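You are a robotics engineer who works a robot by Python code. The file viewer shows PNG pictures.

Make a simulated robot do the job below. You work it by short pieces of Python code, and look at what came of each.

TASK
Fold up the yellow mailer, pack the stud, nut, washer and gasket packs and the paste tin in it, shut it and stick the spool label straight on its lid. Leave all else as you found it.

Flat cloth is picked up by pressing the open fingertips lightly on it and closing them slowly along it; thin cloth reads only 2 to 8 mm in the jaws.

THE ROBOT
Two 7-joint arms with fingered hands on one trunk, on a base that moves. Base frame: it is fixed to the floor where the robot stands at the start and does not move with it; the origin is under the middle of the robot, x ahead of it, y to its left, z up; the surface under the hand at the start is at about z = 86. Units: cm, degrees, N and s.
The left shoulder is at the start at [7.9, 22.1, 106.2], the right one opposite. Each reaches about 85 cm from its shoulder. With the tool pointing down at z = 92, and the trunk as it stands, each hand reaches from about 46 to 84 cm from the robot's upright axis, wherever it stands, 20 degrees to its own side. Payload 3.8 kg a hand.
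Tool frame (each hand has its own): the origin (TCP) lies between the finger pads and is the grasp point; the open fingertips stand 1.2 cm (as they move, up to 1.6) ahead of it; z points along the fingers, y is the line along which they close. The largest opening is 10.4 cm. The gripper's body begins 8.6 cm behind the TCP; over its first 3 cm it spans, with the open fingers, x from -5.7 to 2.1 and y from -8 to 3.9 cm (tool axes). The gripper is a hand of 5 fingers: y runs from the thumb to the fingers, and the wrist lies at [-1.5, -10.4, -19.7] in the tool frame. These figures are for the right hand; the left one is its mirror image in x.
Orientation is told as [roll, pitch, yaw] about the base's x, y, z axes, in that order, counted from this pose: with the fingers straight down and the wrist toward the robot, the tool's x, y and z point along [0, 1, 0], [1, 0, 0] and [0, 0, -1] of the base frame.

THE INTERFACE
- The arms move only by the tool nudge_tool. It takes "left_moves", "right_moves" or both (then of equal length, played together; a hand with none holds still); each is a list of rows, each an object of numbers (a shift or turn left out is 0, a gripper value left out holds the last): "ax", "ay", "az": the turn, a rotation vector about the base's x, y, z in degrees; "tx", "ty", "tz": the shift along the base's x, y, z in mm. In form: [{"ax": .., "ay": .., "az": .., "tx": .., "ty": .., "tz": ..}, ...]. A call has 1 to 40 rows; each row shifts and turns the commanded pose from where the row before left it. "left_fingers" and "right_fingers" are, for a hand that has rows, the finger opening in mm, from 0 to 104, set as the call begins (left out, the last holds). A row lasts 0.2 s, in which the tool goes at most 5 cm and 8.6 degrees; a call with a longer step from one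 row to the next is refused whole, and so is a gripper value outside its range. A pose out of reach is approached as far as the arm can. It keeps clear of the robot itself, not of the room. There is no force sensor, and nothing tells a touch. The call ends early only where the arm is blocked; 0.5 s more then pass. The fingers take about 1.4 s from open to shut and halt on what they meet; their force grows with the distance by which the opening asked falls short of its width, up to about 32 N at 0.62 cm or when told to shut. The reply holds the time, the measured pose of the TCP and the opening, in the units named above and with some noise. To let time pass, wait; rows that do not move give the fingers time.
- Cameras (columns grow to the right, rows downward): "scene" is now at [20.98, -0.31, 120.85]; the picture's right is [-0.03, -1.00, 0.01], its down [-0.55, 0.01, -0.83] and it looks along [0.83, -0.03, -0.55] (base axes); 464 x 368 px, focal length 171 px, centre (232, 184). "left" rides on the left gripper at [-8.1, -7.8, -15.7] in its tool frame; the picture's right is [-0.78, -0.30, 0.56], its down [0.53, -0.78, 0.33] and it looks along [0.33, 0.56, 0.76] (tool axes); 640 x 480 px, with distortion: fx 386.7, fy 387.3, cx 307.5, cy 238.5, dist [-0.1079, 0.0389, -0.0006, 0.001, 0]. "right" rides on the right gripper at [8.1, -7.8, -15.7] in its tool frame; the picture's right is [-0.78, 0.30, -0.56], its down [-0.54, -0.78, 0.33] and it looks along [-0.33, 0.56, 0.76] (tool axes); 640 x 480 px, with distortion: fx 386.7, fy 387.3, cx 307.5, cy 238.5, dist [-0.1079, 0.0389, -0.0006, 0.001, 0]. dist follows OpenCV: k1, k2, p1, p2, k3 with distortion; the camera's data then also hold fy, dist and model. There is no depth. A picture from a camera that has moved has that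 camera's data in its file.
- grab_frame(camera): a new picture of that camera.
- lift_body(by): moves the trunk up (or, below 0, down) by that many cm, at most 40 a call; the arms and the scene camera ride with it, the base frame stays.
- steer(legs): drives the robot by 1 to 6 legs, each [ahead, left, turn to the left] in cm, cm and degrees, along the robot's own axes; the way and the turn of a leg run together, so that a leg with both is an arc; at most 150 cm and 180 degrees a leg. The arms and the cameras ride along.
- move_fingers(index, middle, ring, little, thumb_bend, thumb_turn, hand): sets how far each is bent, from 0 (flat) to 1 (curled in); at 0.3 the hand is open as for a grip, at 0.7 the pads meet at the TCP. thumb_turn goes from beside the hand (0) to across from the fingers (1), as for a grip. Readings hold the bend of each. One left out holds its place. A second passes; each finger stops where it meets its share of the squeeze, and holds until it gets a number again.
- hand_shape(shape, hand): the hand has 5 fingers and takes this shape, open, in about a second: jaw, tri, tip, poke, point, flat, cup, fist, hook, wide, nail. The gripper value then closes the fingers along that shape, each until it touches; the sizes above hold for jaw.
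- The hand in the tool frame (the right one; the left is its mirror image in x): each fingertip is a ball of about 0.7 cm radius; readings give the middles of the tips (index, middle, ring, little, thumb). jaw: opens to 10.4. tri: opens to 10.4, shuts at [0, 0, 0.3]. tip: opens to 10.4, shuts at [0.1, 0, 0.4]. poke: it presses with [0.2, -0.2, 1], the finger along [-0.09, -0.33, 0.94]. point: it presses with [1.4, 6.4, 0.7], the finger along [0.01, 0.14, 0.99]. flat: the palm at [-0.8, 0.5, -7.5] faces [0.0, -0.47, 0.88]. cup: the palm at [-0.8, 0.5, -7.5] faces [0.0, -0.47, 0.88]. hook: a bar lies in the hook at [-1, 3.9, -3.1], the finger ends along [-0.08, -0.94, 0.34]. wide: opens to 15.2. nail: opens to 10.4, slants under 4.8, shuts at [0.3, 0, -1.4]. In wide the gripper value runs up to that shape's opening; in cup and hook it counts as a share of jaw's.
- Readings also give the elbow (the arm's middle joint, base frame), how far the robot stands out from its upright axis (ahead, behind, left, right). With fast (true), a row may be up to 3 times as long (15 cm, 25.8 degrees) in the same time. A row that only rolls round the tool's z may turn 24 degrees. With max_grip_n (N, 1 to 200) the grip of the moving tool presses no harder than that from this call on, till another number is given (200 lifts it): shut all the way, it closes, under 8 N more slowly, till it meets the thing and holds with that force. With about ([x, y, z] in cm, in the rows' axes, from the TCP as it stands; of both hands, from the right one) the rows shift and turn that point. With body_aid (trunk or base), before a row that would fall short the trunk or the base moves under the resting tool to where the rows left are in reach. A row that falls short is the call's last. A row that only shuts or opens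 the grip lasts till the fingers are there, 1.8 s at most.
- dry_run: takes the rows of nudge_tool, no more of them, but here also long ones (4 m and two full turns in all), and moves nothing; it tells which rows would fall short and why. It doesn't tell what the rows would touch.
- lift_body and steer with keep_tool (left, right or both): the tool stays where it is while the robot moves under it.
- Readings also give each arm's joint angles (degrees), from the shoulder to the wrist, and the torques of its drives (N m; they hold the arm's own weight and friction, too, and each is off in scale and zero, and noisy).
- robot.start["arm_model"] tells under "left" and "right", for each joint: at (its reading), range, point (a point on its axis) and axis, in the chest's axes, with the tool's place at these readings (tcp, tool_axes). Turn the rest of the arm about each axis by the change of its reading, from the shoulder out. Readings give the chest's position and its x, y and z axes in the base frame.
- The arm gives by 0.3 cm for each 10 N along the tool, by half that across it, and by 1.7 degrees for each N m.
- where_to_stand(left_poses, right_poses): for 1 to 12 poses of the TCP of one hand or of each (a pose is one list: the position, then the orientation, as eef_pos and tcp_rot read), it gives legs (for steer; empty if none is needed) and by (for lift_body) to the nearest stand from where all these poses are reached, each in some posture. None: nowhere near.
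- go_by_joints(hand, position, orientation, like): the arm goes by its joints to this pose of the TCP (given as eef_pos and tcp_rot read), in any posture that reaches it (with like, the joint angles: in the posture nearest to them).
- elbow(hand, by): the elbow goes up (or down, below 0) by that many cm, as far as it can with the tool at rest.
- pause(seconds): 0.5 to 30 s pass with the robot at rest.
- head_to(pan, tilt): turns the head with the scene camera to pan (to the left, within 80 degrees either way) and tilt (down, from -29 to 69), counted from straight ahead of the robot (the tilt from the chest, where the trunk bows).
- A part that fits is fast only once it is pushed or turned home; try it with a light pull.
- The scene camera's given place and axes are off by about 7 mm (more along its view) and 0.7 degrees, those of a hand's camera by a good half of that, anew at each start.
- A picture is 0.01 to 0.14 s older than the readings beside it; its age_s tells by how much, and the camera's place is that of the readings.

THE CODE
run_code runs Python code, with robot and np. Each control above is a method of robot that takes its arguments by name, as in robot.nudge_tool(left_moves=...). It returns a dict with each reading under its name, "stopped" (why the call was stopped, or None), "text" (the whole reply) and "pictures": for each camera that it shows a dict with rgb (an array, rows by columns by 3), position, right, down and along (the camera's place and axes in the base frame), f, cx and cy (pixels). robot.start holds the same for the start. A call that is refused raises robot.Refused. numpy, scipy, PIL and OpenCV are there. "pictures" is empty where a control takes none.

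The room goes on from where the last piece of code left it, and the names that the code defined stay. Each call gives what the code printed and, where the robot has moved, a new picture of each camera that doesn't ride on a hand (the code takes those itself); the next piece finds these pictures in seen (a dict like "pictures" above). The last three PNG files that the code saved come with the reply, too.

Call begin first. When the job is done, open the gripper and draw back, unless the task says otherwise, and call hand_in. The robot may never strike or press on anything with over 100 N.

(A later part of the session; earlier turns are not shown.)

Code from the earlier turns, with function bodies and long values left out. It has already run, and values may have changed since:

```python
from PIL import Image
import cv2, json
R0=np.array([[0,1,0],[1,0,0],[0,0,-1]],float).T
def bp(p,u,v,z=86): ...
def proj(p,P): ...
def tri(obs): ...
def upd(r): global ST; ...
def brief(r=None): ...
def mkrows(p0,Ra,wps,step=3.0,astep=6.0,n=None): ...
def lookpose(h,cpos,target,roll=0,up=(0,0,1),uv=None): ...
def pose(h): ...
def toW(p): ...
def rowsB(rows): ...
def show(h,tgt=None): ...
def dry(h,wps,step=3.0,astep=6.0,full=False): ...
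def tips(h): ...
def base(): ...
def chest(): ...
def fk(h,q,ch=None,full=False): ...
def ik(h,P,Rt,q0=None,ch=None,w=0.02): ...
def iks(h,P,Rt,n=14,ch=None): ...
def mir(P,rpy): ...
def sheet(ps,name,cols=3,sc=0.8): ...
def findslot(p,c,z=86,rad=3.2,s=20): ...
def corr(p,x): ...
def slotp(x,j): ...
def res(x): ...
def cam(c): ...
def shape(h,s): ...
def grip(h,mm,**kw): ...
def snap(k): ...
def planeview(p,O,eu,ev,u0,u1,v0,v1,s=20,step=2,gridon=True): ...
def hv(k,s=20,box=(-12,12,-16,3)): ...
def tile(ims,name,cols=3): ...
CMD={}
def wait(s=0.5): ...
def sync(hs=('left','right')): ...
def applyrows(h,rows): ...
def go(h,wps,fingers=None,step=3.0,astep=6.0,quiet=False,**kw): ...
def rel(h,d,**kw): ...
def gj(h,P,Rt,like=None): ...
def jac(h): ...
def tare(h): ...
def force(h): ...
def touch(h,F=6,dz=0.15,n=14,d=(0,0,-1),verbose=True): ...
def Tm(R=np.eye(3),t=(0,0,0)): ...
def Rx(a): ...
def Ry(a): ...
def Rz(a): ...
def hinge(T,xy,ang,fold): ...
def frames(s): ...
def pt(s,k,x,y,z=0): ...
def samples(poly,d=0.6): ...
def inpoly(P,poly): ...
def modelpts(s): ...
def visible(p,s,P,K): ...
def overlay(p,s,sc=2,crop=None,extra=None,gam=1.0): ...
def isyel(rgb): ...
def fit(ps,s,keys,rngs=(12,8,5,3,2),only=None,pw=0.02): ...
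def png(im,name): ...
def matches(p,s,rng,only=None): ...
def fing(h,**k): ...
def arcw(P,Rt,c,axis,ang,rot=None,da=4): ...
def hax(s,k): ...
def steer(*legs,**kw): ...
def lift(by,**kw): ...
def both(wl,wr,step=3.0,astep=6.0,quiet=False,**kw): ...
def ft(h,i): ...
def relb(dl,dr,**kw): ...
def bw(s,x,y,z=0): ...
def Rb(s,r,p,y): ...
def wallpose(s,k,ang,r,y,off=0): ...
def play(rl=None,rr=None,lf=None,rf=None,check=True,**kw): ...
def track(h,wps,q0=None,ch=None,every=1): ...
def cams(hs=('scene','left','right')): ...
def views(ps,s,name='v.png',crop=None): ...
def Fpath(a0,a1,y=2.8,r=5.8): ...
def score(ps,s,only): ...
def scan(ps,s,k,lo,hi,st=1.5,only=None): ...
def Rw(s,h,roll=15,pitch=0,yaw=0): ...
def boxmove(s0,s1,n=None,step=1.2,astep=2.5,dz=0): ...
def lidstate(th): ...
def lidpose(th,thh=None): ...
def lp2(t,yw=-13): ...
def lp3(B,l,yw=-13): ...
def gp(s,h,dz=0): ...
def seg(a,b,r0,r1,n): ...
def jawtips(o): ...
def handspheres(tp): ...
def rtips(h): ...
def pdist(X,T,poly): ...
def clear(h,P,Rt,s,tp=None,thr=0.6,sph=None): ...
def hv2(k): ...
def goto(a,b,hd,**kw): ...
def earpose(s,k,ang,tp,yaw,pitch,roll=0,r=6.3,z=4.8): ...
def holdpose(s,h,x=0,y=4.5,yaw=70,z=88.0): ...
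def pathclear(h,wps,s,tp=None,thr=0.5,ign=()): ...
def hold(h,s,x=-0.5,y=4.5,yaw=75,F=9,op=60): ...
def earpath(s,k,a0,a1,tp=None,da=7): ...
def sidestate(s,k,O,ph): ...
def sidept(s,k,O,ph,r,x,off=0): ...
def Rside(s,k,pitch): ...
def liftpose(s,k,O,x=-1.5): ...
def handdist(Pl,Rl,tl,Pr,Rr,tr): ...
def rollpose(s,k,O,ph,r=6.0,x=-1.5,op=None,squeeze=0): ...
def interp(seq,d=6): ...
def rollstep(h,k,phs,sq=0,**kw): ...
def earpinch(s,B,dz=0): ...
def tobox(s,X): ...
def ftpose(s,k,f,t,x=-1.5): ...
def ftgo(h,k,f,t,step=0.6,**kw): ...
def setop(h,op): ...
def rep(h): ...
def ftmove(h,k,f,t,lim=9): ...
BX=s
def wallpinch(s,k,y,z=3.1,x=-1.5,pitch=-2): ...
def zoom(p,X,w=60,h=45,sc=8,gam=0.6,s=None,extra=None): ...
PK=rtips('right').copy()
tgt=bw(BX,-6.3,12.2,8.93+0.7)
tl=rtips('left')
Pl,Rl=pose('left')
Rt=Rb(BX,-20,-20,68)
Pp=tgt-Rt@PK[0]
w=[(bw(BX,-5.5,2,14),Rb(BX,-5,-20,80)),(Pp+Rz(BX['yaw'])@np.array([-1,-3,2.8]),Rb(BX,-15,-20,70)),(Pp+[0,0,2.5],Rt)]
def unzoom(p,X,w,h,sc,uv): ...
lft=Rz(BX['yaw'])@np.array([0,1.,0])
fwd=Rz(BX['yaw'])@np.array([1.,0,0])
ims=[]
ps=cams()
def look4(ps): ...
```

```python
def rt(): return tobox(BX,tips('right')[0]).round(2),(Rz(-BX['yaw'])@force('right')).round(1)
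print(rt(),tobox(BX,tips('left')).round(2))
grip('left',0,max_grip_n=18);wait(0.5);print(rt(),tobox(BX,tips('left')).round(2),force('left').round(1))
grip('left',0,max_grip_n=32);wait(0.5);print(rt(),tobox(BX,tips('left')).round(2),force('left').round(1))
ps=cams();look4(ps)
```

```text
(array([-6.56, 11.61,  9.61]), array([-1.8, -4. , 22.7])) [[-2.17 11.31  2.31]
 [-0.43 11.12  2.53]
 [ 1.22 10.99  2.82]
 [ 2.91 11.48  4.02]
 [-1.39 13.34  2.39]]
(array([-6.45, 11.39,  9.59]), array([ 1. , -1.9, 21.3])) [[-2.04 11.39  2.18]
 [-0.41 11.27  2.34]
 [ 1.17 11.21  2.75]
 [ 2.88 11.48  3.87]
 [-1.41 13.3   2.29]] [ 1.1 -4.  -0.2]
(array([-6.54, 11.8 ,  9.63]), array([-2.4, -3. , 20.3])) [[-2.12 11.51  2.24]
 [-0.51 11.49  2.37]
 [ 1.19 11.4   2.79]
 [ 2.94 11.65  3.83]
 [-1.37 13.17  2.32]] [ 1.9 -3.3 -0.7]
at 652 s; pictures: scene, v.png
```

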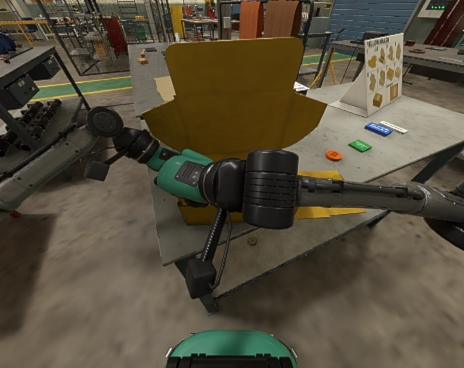

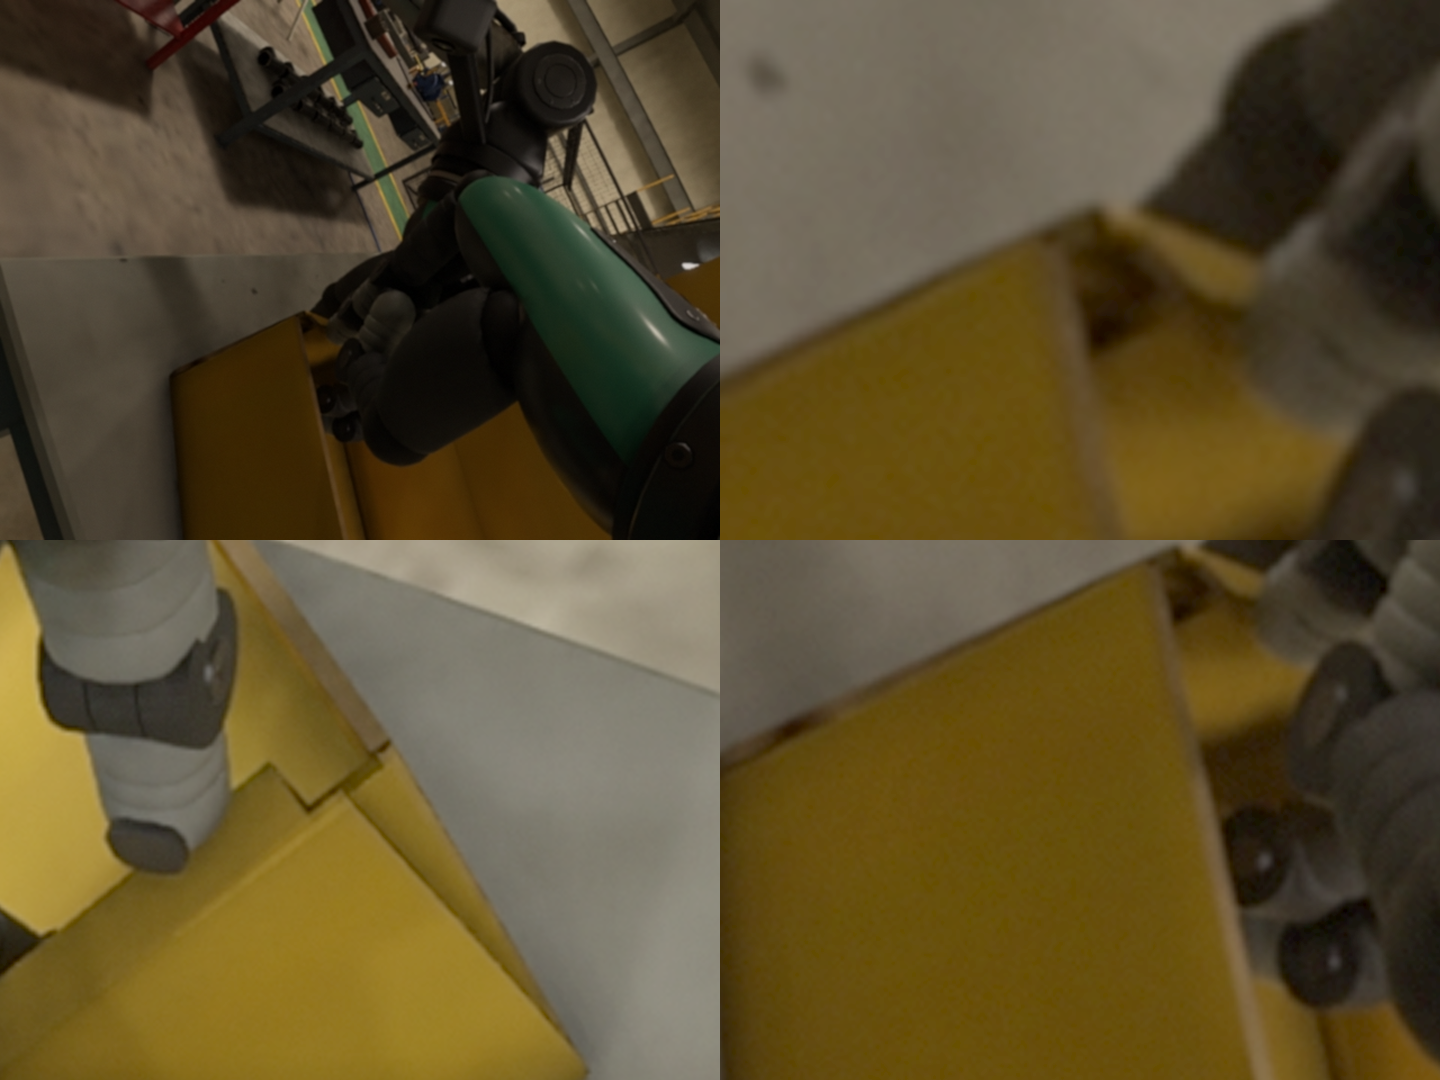

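```python
ims=[]
def zz(): 
    p=cam('right');return zoom(p,bw(BX,-6,11.5,6.5),w=80,h=60,sc=4.5)
ims.append(zz())
setop('left',24);setop('left',45);print(rt(),tobox(BX,tips('left')).round(2));ims.append(zz())
rel('right',[0,0,0.6],quiet=True);print(rt());ims.append(zz())
rel('right',[0,0,0.6],quiet=True);print(rt());wait(0.5);ims.append(zz())
tile(ims,'v.png',2)
```

```text
(array([-6.56, 11.97,  9.53]), array([-1.9, -2.1, 18.9])) [[-1.88  9.73  2.4 ]
 [-0.26  9.72  2.39]
 [ 1.39  9.66  2.7 ]
 [ 3.01  9.51  3.86]
 [-0.72 15.72  2.28]]
(array([-6.41, 11.7 ,  9.39]), array([-1.3, -1. ,  8.2]))
(array([-6.32, 11.81,  9.7 ]), array([-0.2, -0.3,  0.6]))
at 657 s; pictures: scene, v.png
```

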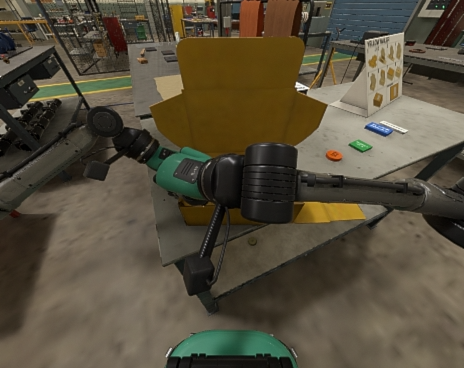

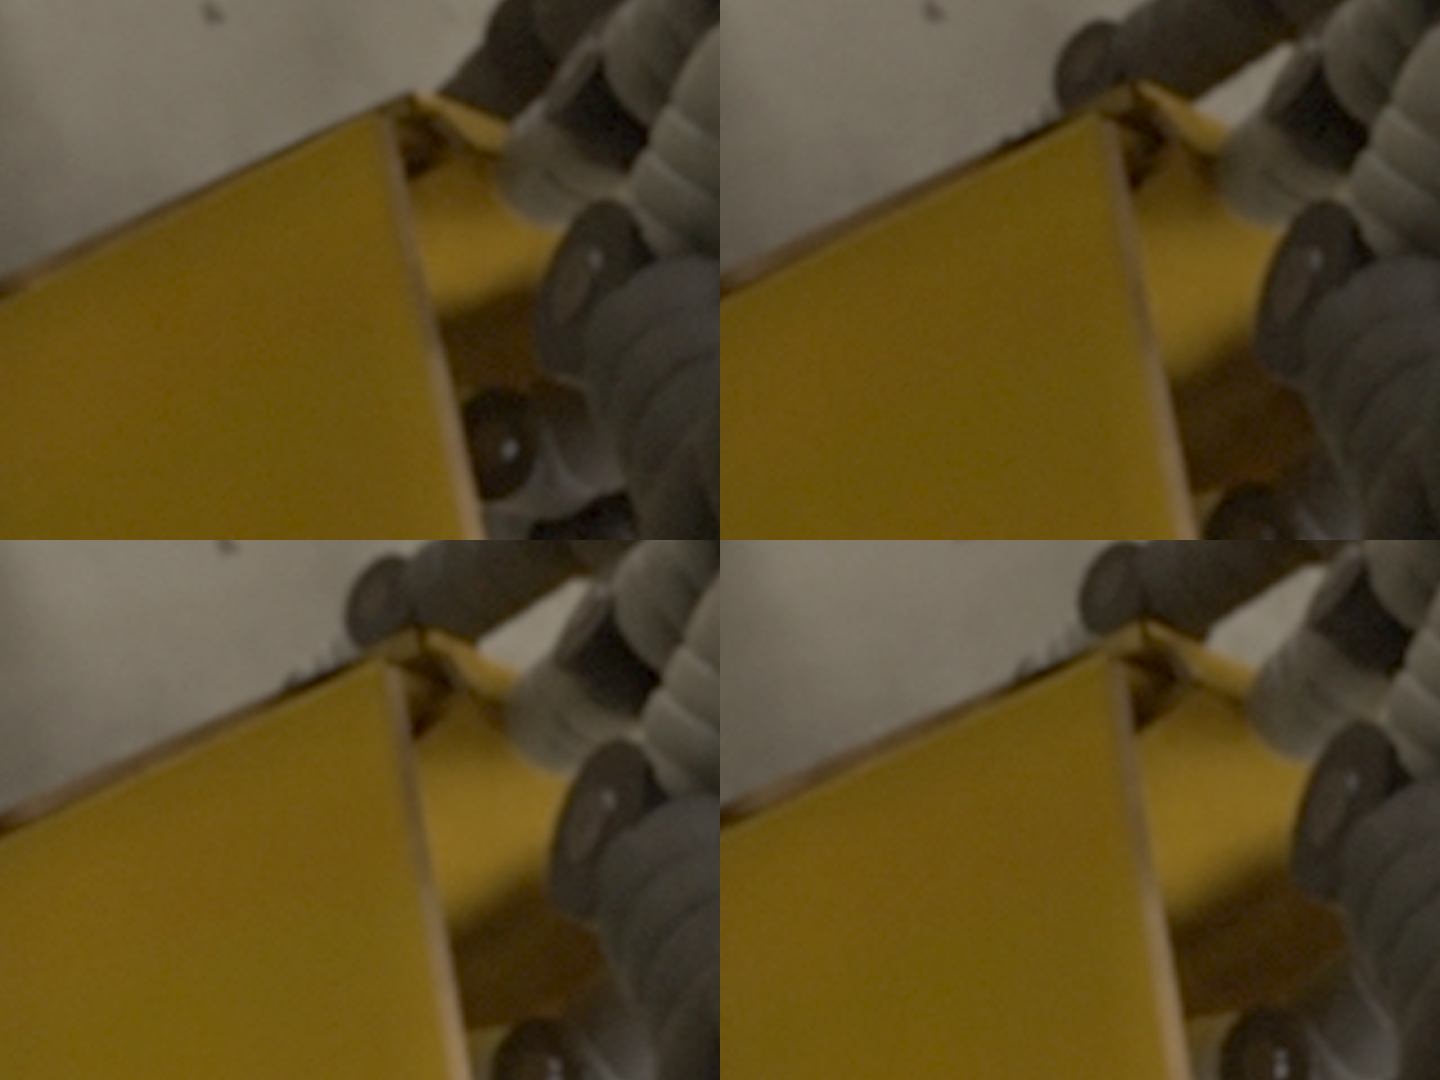

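```python
rel('right',[0,0,1.2],quiet=True)
setop('left',24);grip('left',0,max_grip_n=6);wait(0.8);print(tobox(BX,tips('left')).round(2))
PK=rtips('right').copy();Rt=CMD['right'][1]
def pk(x,y,z,Rt=Rt): return (bw(BX,x,y,z)-Rt@PK[0],Rt)
w=[pk(-10.6,11.0,11),pk(-10.6,11.0,7.6)]
Pl,Rl=pose('left');tl=rtips('left')
print([handdist(Pl,Rl,tl,p,r,PK) for p,r in w],dry('right',w),clear('right',*pk(-9.2,11,7.6),{**BX,'F':90},PK,0.4))
go('right',w)
ps=cams();look4(ps)
```

```text
[[-2.01 11.82  2.24]
 [-0.25 11.88  2.44]
 [ 1.29 11.99  2.56]
 [ 2.9  12.06  3.86]
 [-1.31 13.97  2.36]]
['cam-f1 5.9', 'palm-f2 5.1'] every row is in reach F:tip0 0.1,f0 0.3
right [33.66 78.78 94.28] [-20.1 -19.9  45.2] err [0.27 0.09 0.13] open 0.0 q [ 78  34 -77 142  29 -68  35]
at 662 s; pictures: scene, v.png
```

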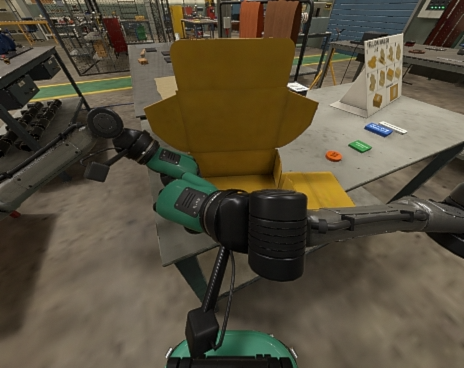

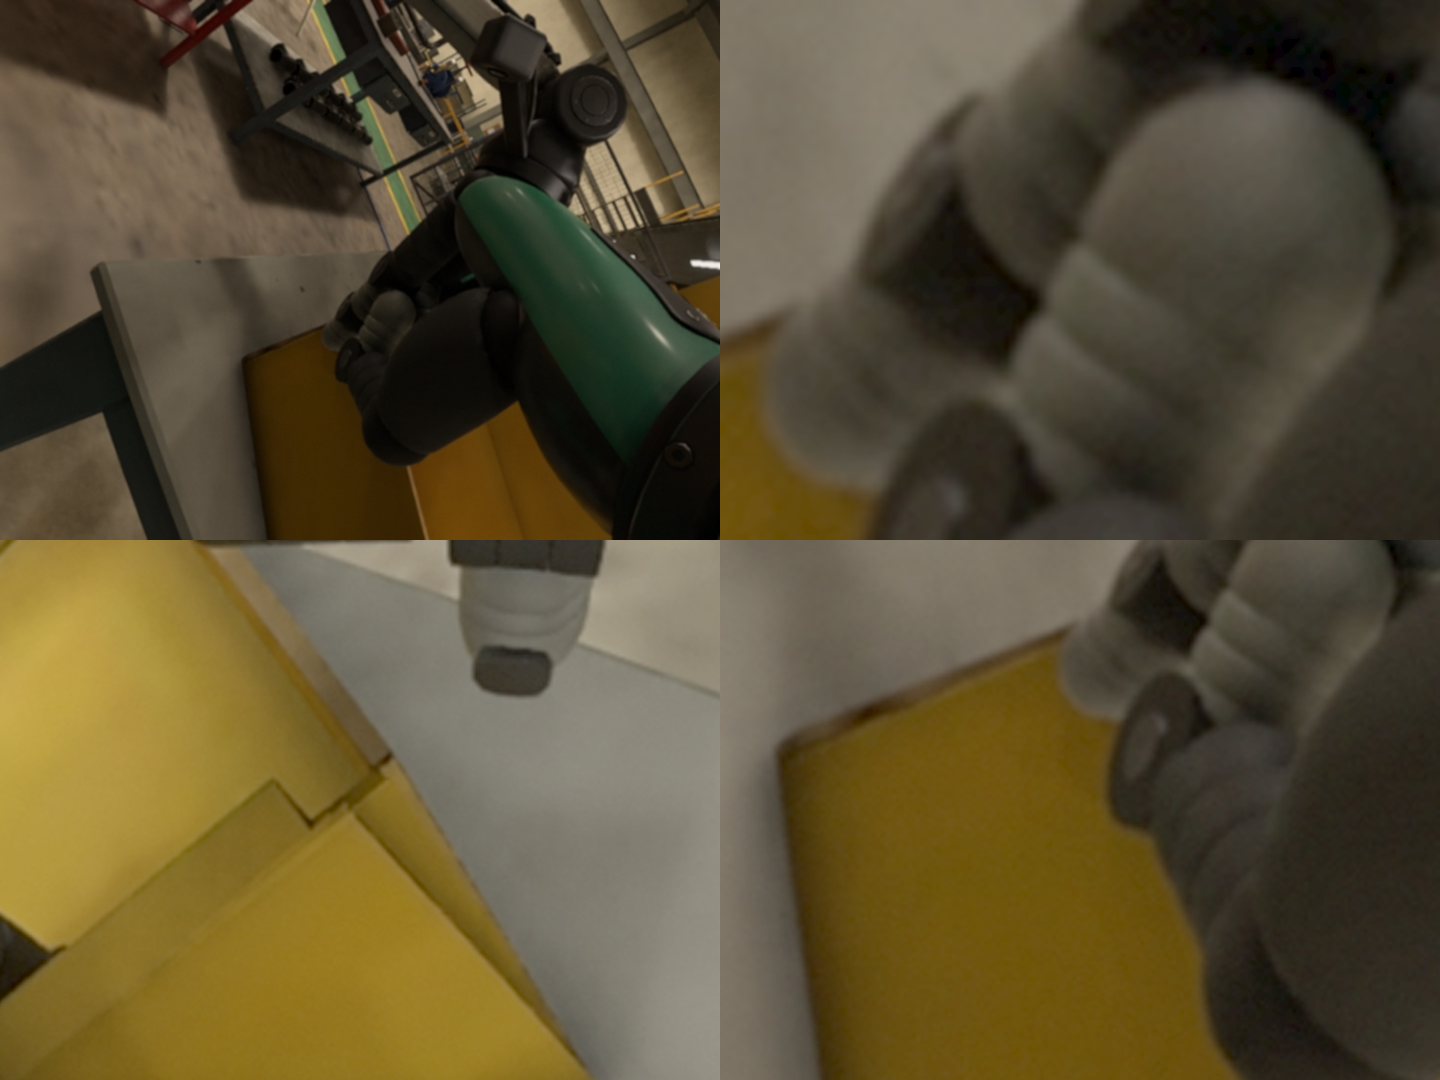

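```python
tare('right');ims=[]
def zl():
    p=cam('left');return zoom(p,bw(BX,-8,12.2,7),w=120,h=90,sc=3)
for i in range(12):
    rel('right',fwd*0.2,quiet=True);t,f=rt();print(i,t,f)
    if i in (3,5,7): ims.append(zl())
    if np.linalg.norm(f)>6.5: break
ims.append(zl())
while len(ims)<4: ims.append(ims[-1])
tile(ims[-4:],'v.png',2)
```

```text
0 [-10.2   11.22   7.64] [-0.2  0.1 -0. ]
1 [-10.03  11.2    7.67] [-0.   0.5 -0.9]
2 [-9.91 11.12  7.74] [ 0.1 -0.1 -0.3]
3 [-9.64 11.28  7.74] [ 0.2  0.5 -0.9]
4 [-9.43 11.24  7.82] [ 0.3  0.5 -0.9]
5 [-9.19 11.25  7.81] [ 0.3  0.5 -0.9]
6 [-9.09 11.1   7.82] [-1.3  0.2 -0.8]
7 [-8.8  11.11  7.8 ] [-1.4 -0.6  0.4]
8 [-8.73 11.16  7.78] [-0.8  0.1 -1.3]
9 [-8.33 11.32  7.95] [-3.  -0.1  0.1]
10 [-8.4  10.76  7.81] [-1.1  0.4 -0.6]
11 [-8.38 10.76  7.77] [-3.7 -1.5 -0.2]
at 670 s; pictures: scene, v.png
```

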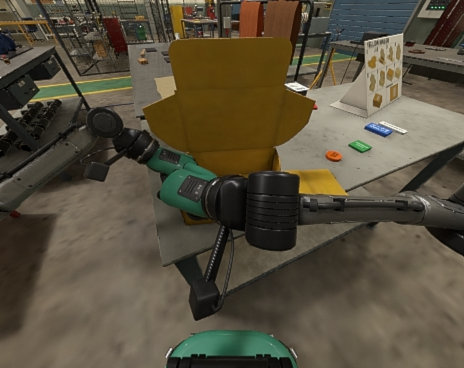

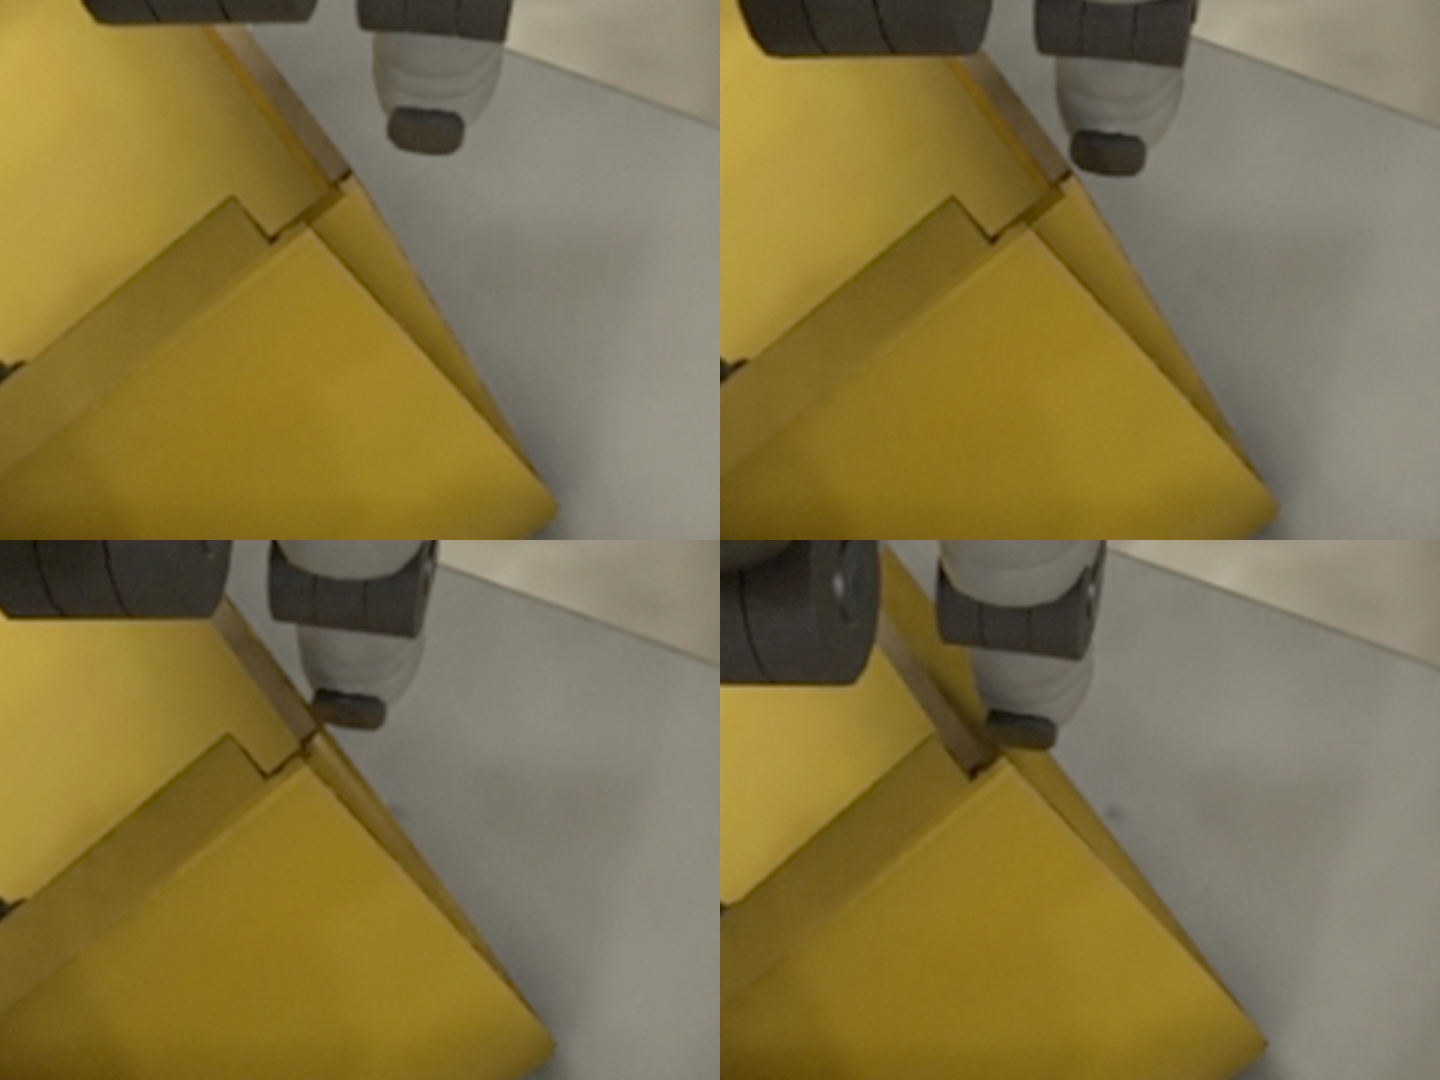

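```python
grip('left',0,max_grip_n=12);wait(0.5)
rel('right',-fwd*1.5,quiet=True);z1=zl()
rel('right',[0,0,5],quiet=True)
w=[(bw(BX,-5.5,2,14.5),Rb(BX,-5,-20,80)),(bw(BX,-1.5,-10,16),Rz(BX['yaw'])@Ry(-28)@Rz(90)@R0)]
print(pathclear('right',w,BX,PK,0.5));go('right',w);shape('right','jaw')
ps=cams()
BX.update(F=90,Li=178,B=84)
BX=fit(ps,BX,['a','b','yaw','B','lid','F','BR','FR'],None) if False else BX
views(ps,BX,'v.png');Image.fromarray(z1).save('z.png')
```

```text
True
right [ 33.63  56.25 102.44] [-28.1   0.1  67.1] err [0.02 0.25 0.32] open 0.0 q [ 84  66 -53 128  96 -66 -39]
at 676 s; pictures: scene, v.png, z.png
```

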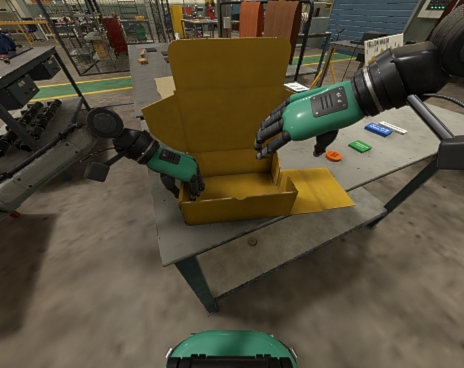

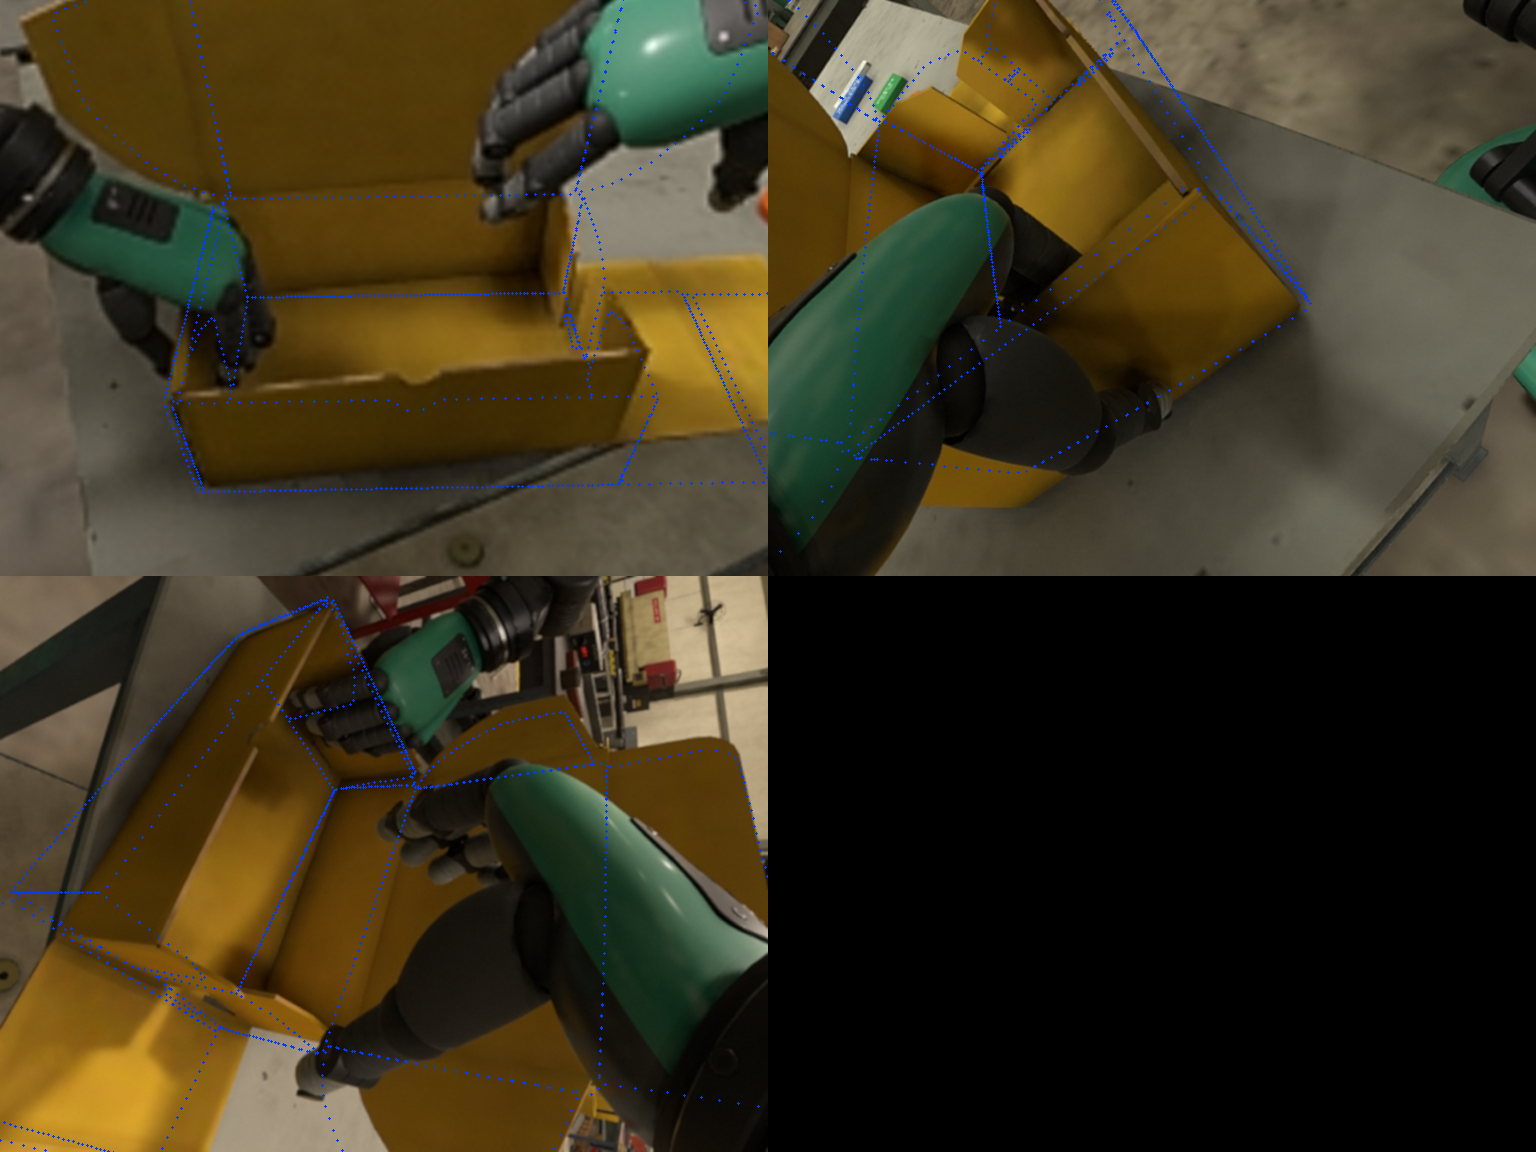

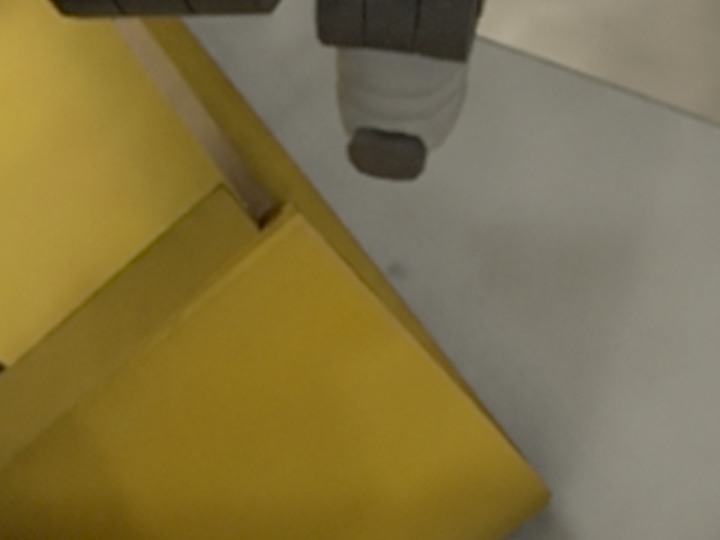

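```python
c=bw(BX,-8.3,12.75,0)
s={**BX,'yaw':BX['yaw']+6.5,'F':92};d=c-bw(s,-8.3,12.75,0);s['a']+=d[0];s['b']+=d[1]
s=fit(ps,s,['a','b','yaw']);s=fit(ps,s,['a','b','yaw','F','B','lid','BR','FR','L'])
views(ps,s,'v.png');print(tobox(s,tips('left')).round(2))
Image.fromarray(zoom(ps[2],bw(s,3,12.2,3),w=90,h=68,sc=6)).save('z.png')
```

```text
fit {'a': 40.74, 'b': 64.69, 'yaw': -16.81} n 786 med 0.49
fit {'a': 40.75, 'b': 64.67, 'yaw': -16.83, 'F': 92.27, 'B': 84.52, 'lid': 7.62, 'BR': 92.74, 'FR': 88.67, 'L': 89.78} n 806 med 0.48
[[-2.44 11.39  2.34]
 [-0.85 11.28  2.42]
 [ 0.88 11.34  2.7 ]
 [ 2.42 11.15  3.91]
 [-1.66 13.3   2.37]]
at 676 s; pictures: v.png, z.png
```

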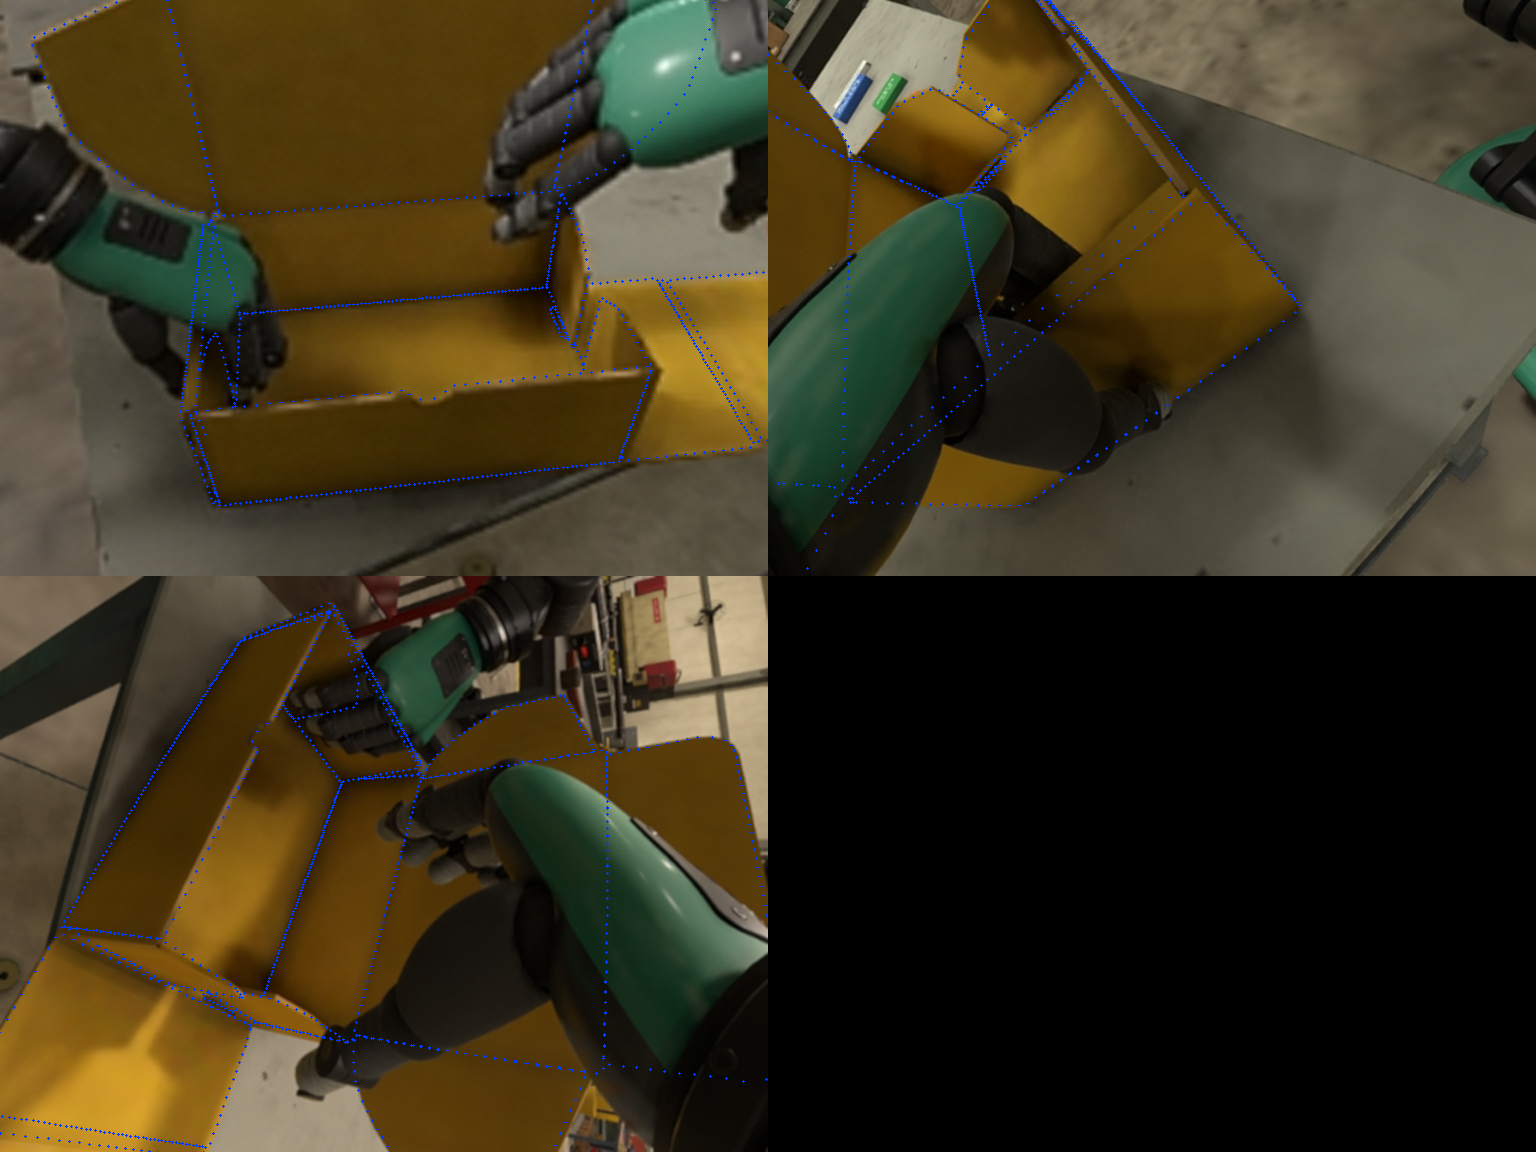

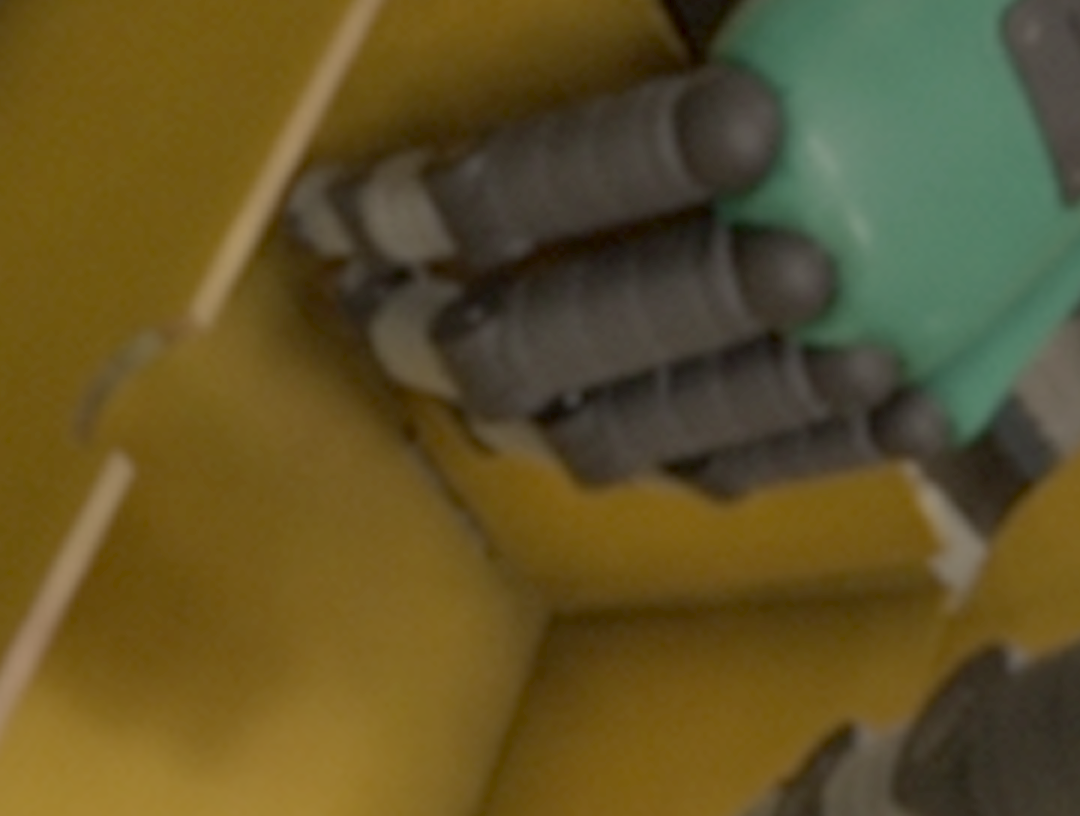

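```python
BX=s;lft=Rz(BX['yaw'])@np.array([0,1.,0]);fwd=Rz(BX['yaw'])@np.array([1.,0,0]);out=-lft
P,R=earpinch(BX,BX['B'])
w=[(P-R[:,2]*6+[0,0,1],R),(P,R)]
print(pathclear('right',w,BX,jawtips(36),0.2),dry('right',w))
go('right',w[0],fingers=36);go('right',w[1])
grip('right',0,max_grip_n=14);wait(0.5);tare('right')
for B in np.arange(85.5,99,1.2):
    go('right',earpinch(BX,B),quiet=True);f=force('right');print(round(B,1),tobox(BX,pose('right')[0]).round(2),(Rz(-BX['yaw'])@f).round(1))
    if np.linalg.norm(f)>14: break
ps=cams();s=fit(ps,{**BX,'B':90},['a','b','yaw','F','B','lid','BR','FR','L'])
views(ps,s,'v.png');Image.fromarray(zoom(ps[2],bw(s,3,12.2,3),w=90,h=68,sc=6)).save('z.png')
```

```text
True every row is in reach
right [37.83 53.45 99.39] [-28.2   0.2  73.3] err [0.15 0.51 0.26] open 4.28 q [ 82  62 -56 116 100 -65 -56]
right [40.6  52.26 92.91] [-28.2   0.2  73.3] err [0.23 0.14 0.07] open 3.46 q [ 76  59 -59 111  95 -60 -62]
85.5 [  3.39 -12.01   6.86] [0.5 0.2 1.5]
86.7 [  3.21 -11.9    6.69] [0.  0.2 3.4]
87.9 [  3.13 -11.92   6.57] [-0.3 -0.   4.5]
89.1 [  3.07 -11.87   6.67] [-0.2 -0.8  4.5]
90.3 [  2.91 -11.77   6.49] [-0.2 -0.4  5.1]
91.5 [  2.77 -11.97   6.25] [-0.3 -0.4  5.3]
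92.7 [  2.79 -11.88   6.27] [ 1.9 -0.   5.5]
93.9 [  2.69 -11.92   6.22] [ 2.4 -0.6  7.4]
95.1 [  2.62 -11.92   6.21] [ 2.8 -0.8  9.5]
96.3 [  2.49 -11.93   6.15] [ 4.3 -1.  11.6]
97.5 [  2.15 -11.84   6.2 ] [ 5.1 -1.5 13.6]
fit {'a': 40.53, 'b': 64.87, 'yaw': -17.85, 'F': 91.53, 'B': 89.19, 'lid': 7.12, 'BR': 87.85, 'FR': 87.82, 'L': 90.6} n 662 med 0.27
at 686 s; pictures: scene, v.png, z.png
```

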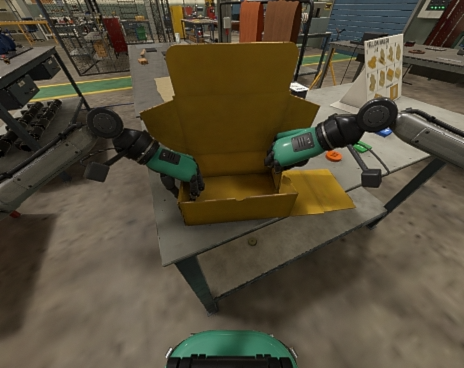

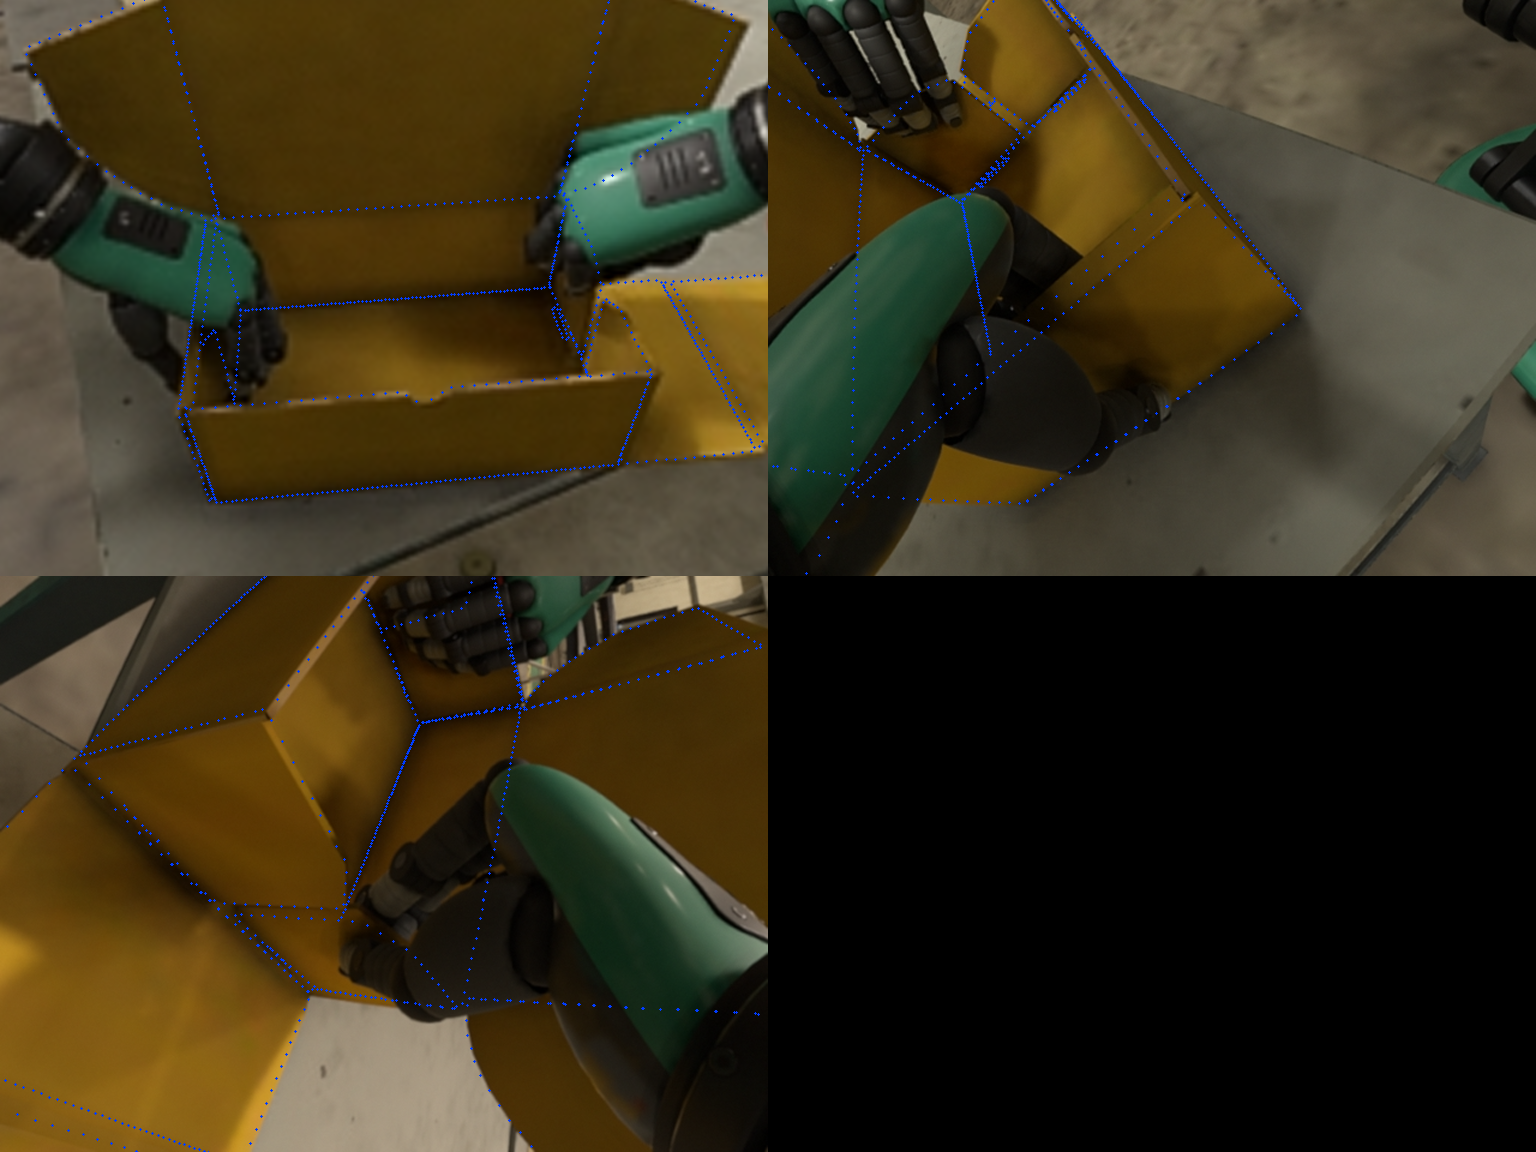

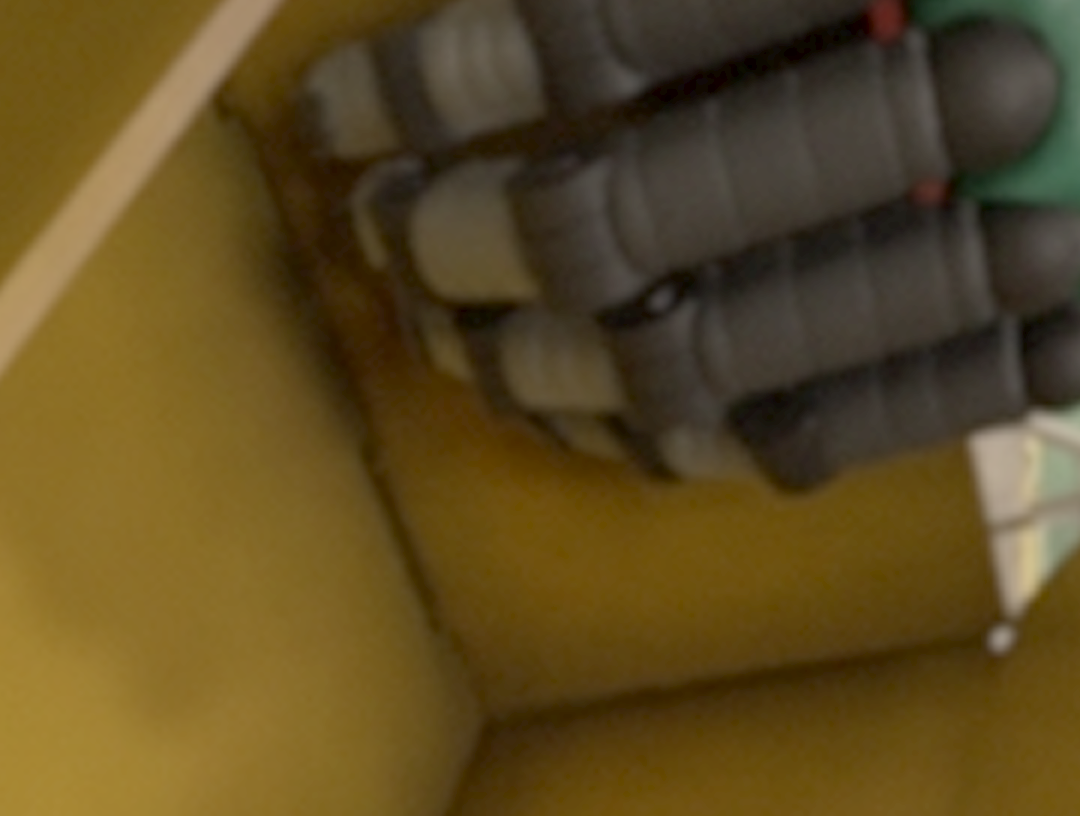

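```python
BX=s
def zr(): return zoom(cam('right'),bw(BX,3,12.2,3),w=90,h=68,sc=4)
ims=[zr()]
tare('left');grip('left',0,max_grip_n=30);wait(0.5);print(tobox(BX,tips('left')).round(2))
for i in range(5):
    rel('left',[0,0,-0.22],quiet=True);f=force('left');print(tobox(BX,pose('left')[0]).round(2),f.round(1))
    if f[2]>26: break
ims.append(zr())
rel('left',[0,0,0.5],quiet=True)
setop('left',24);ims.append(zr());setop('left',45);print(tobox(BX,tips('left')).round(2));ims.append(zr())
tile(ims,'v.png',2)
```

```text
[[-2.57 11.39  2.31]
 [-0.65 11.31  2.4 ]
 [ 0.92 11.2   2.68]
 [ 2.52 11.25  3.88]
 [-1.67 13.14  2.37]]
[-1.79 11.9   2.69] [0.7 2.1 3.2]
[-1.8  11.91  2.66] [ 1.  -2.2  4.7]
[-1.72 11.87  2.63] [1.1 1.2 8.6]
[-1.72 11.85  2.62] [ 1.1  1.2 11.2]
[-1.73 11.85  2.59] [ 1.2  1.7 14.3]
[[-2.87  9.08  1.73]
 [-1.1   8.88  1.86]
 [ 0.55  8.86  2.1 ]
 [ 2.1   8.43  3.44]
 [-1.09 14.83  1.69]]
at 692 s; pictures: scene, v.png
```

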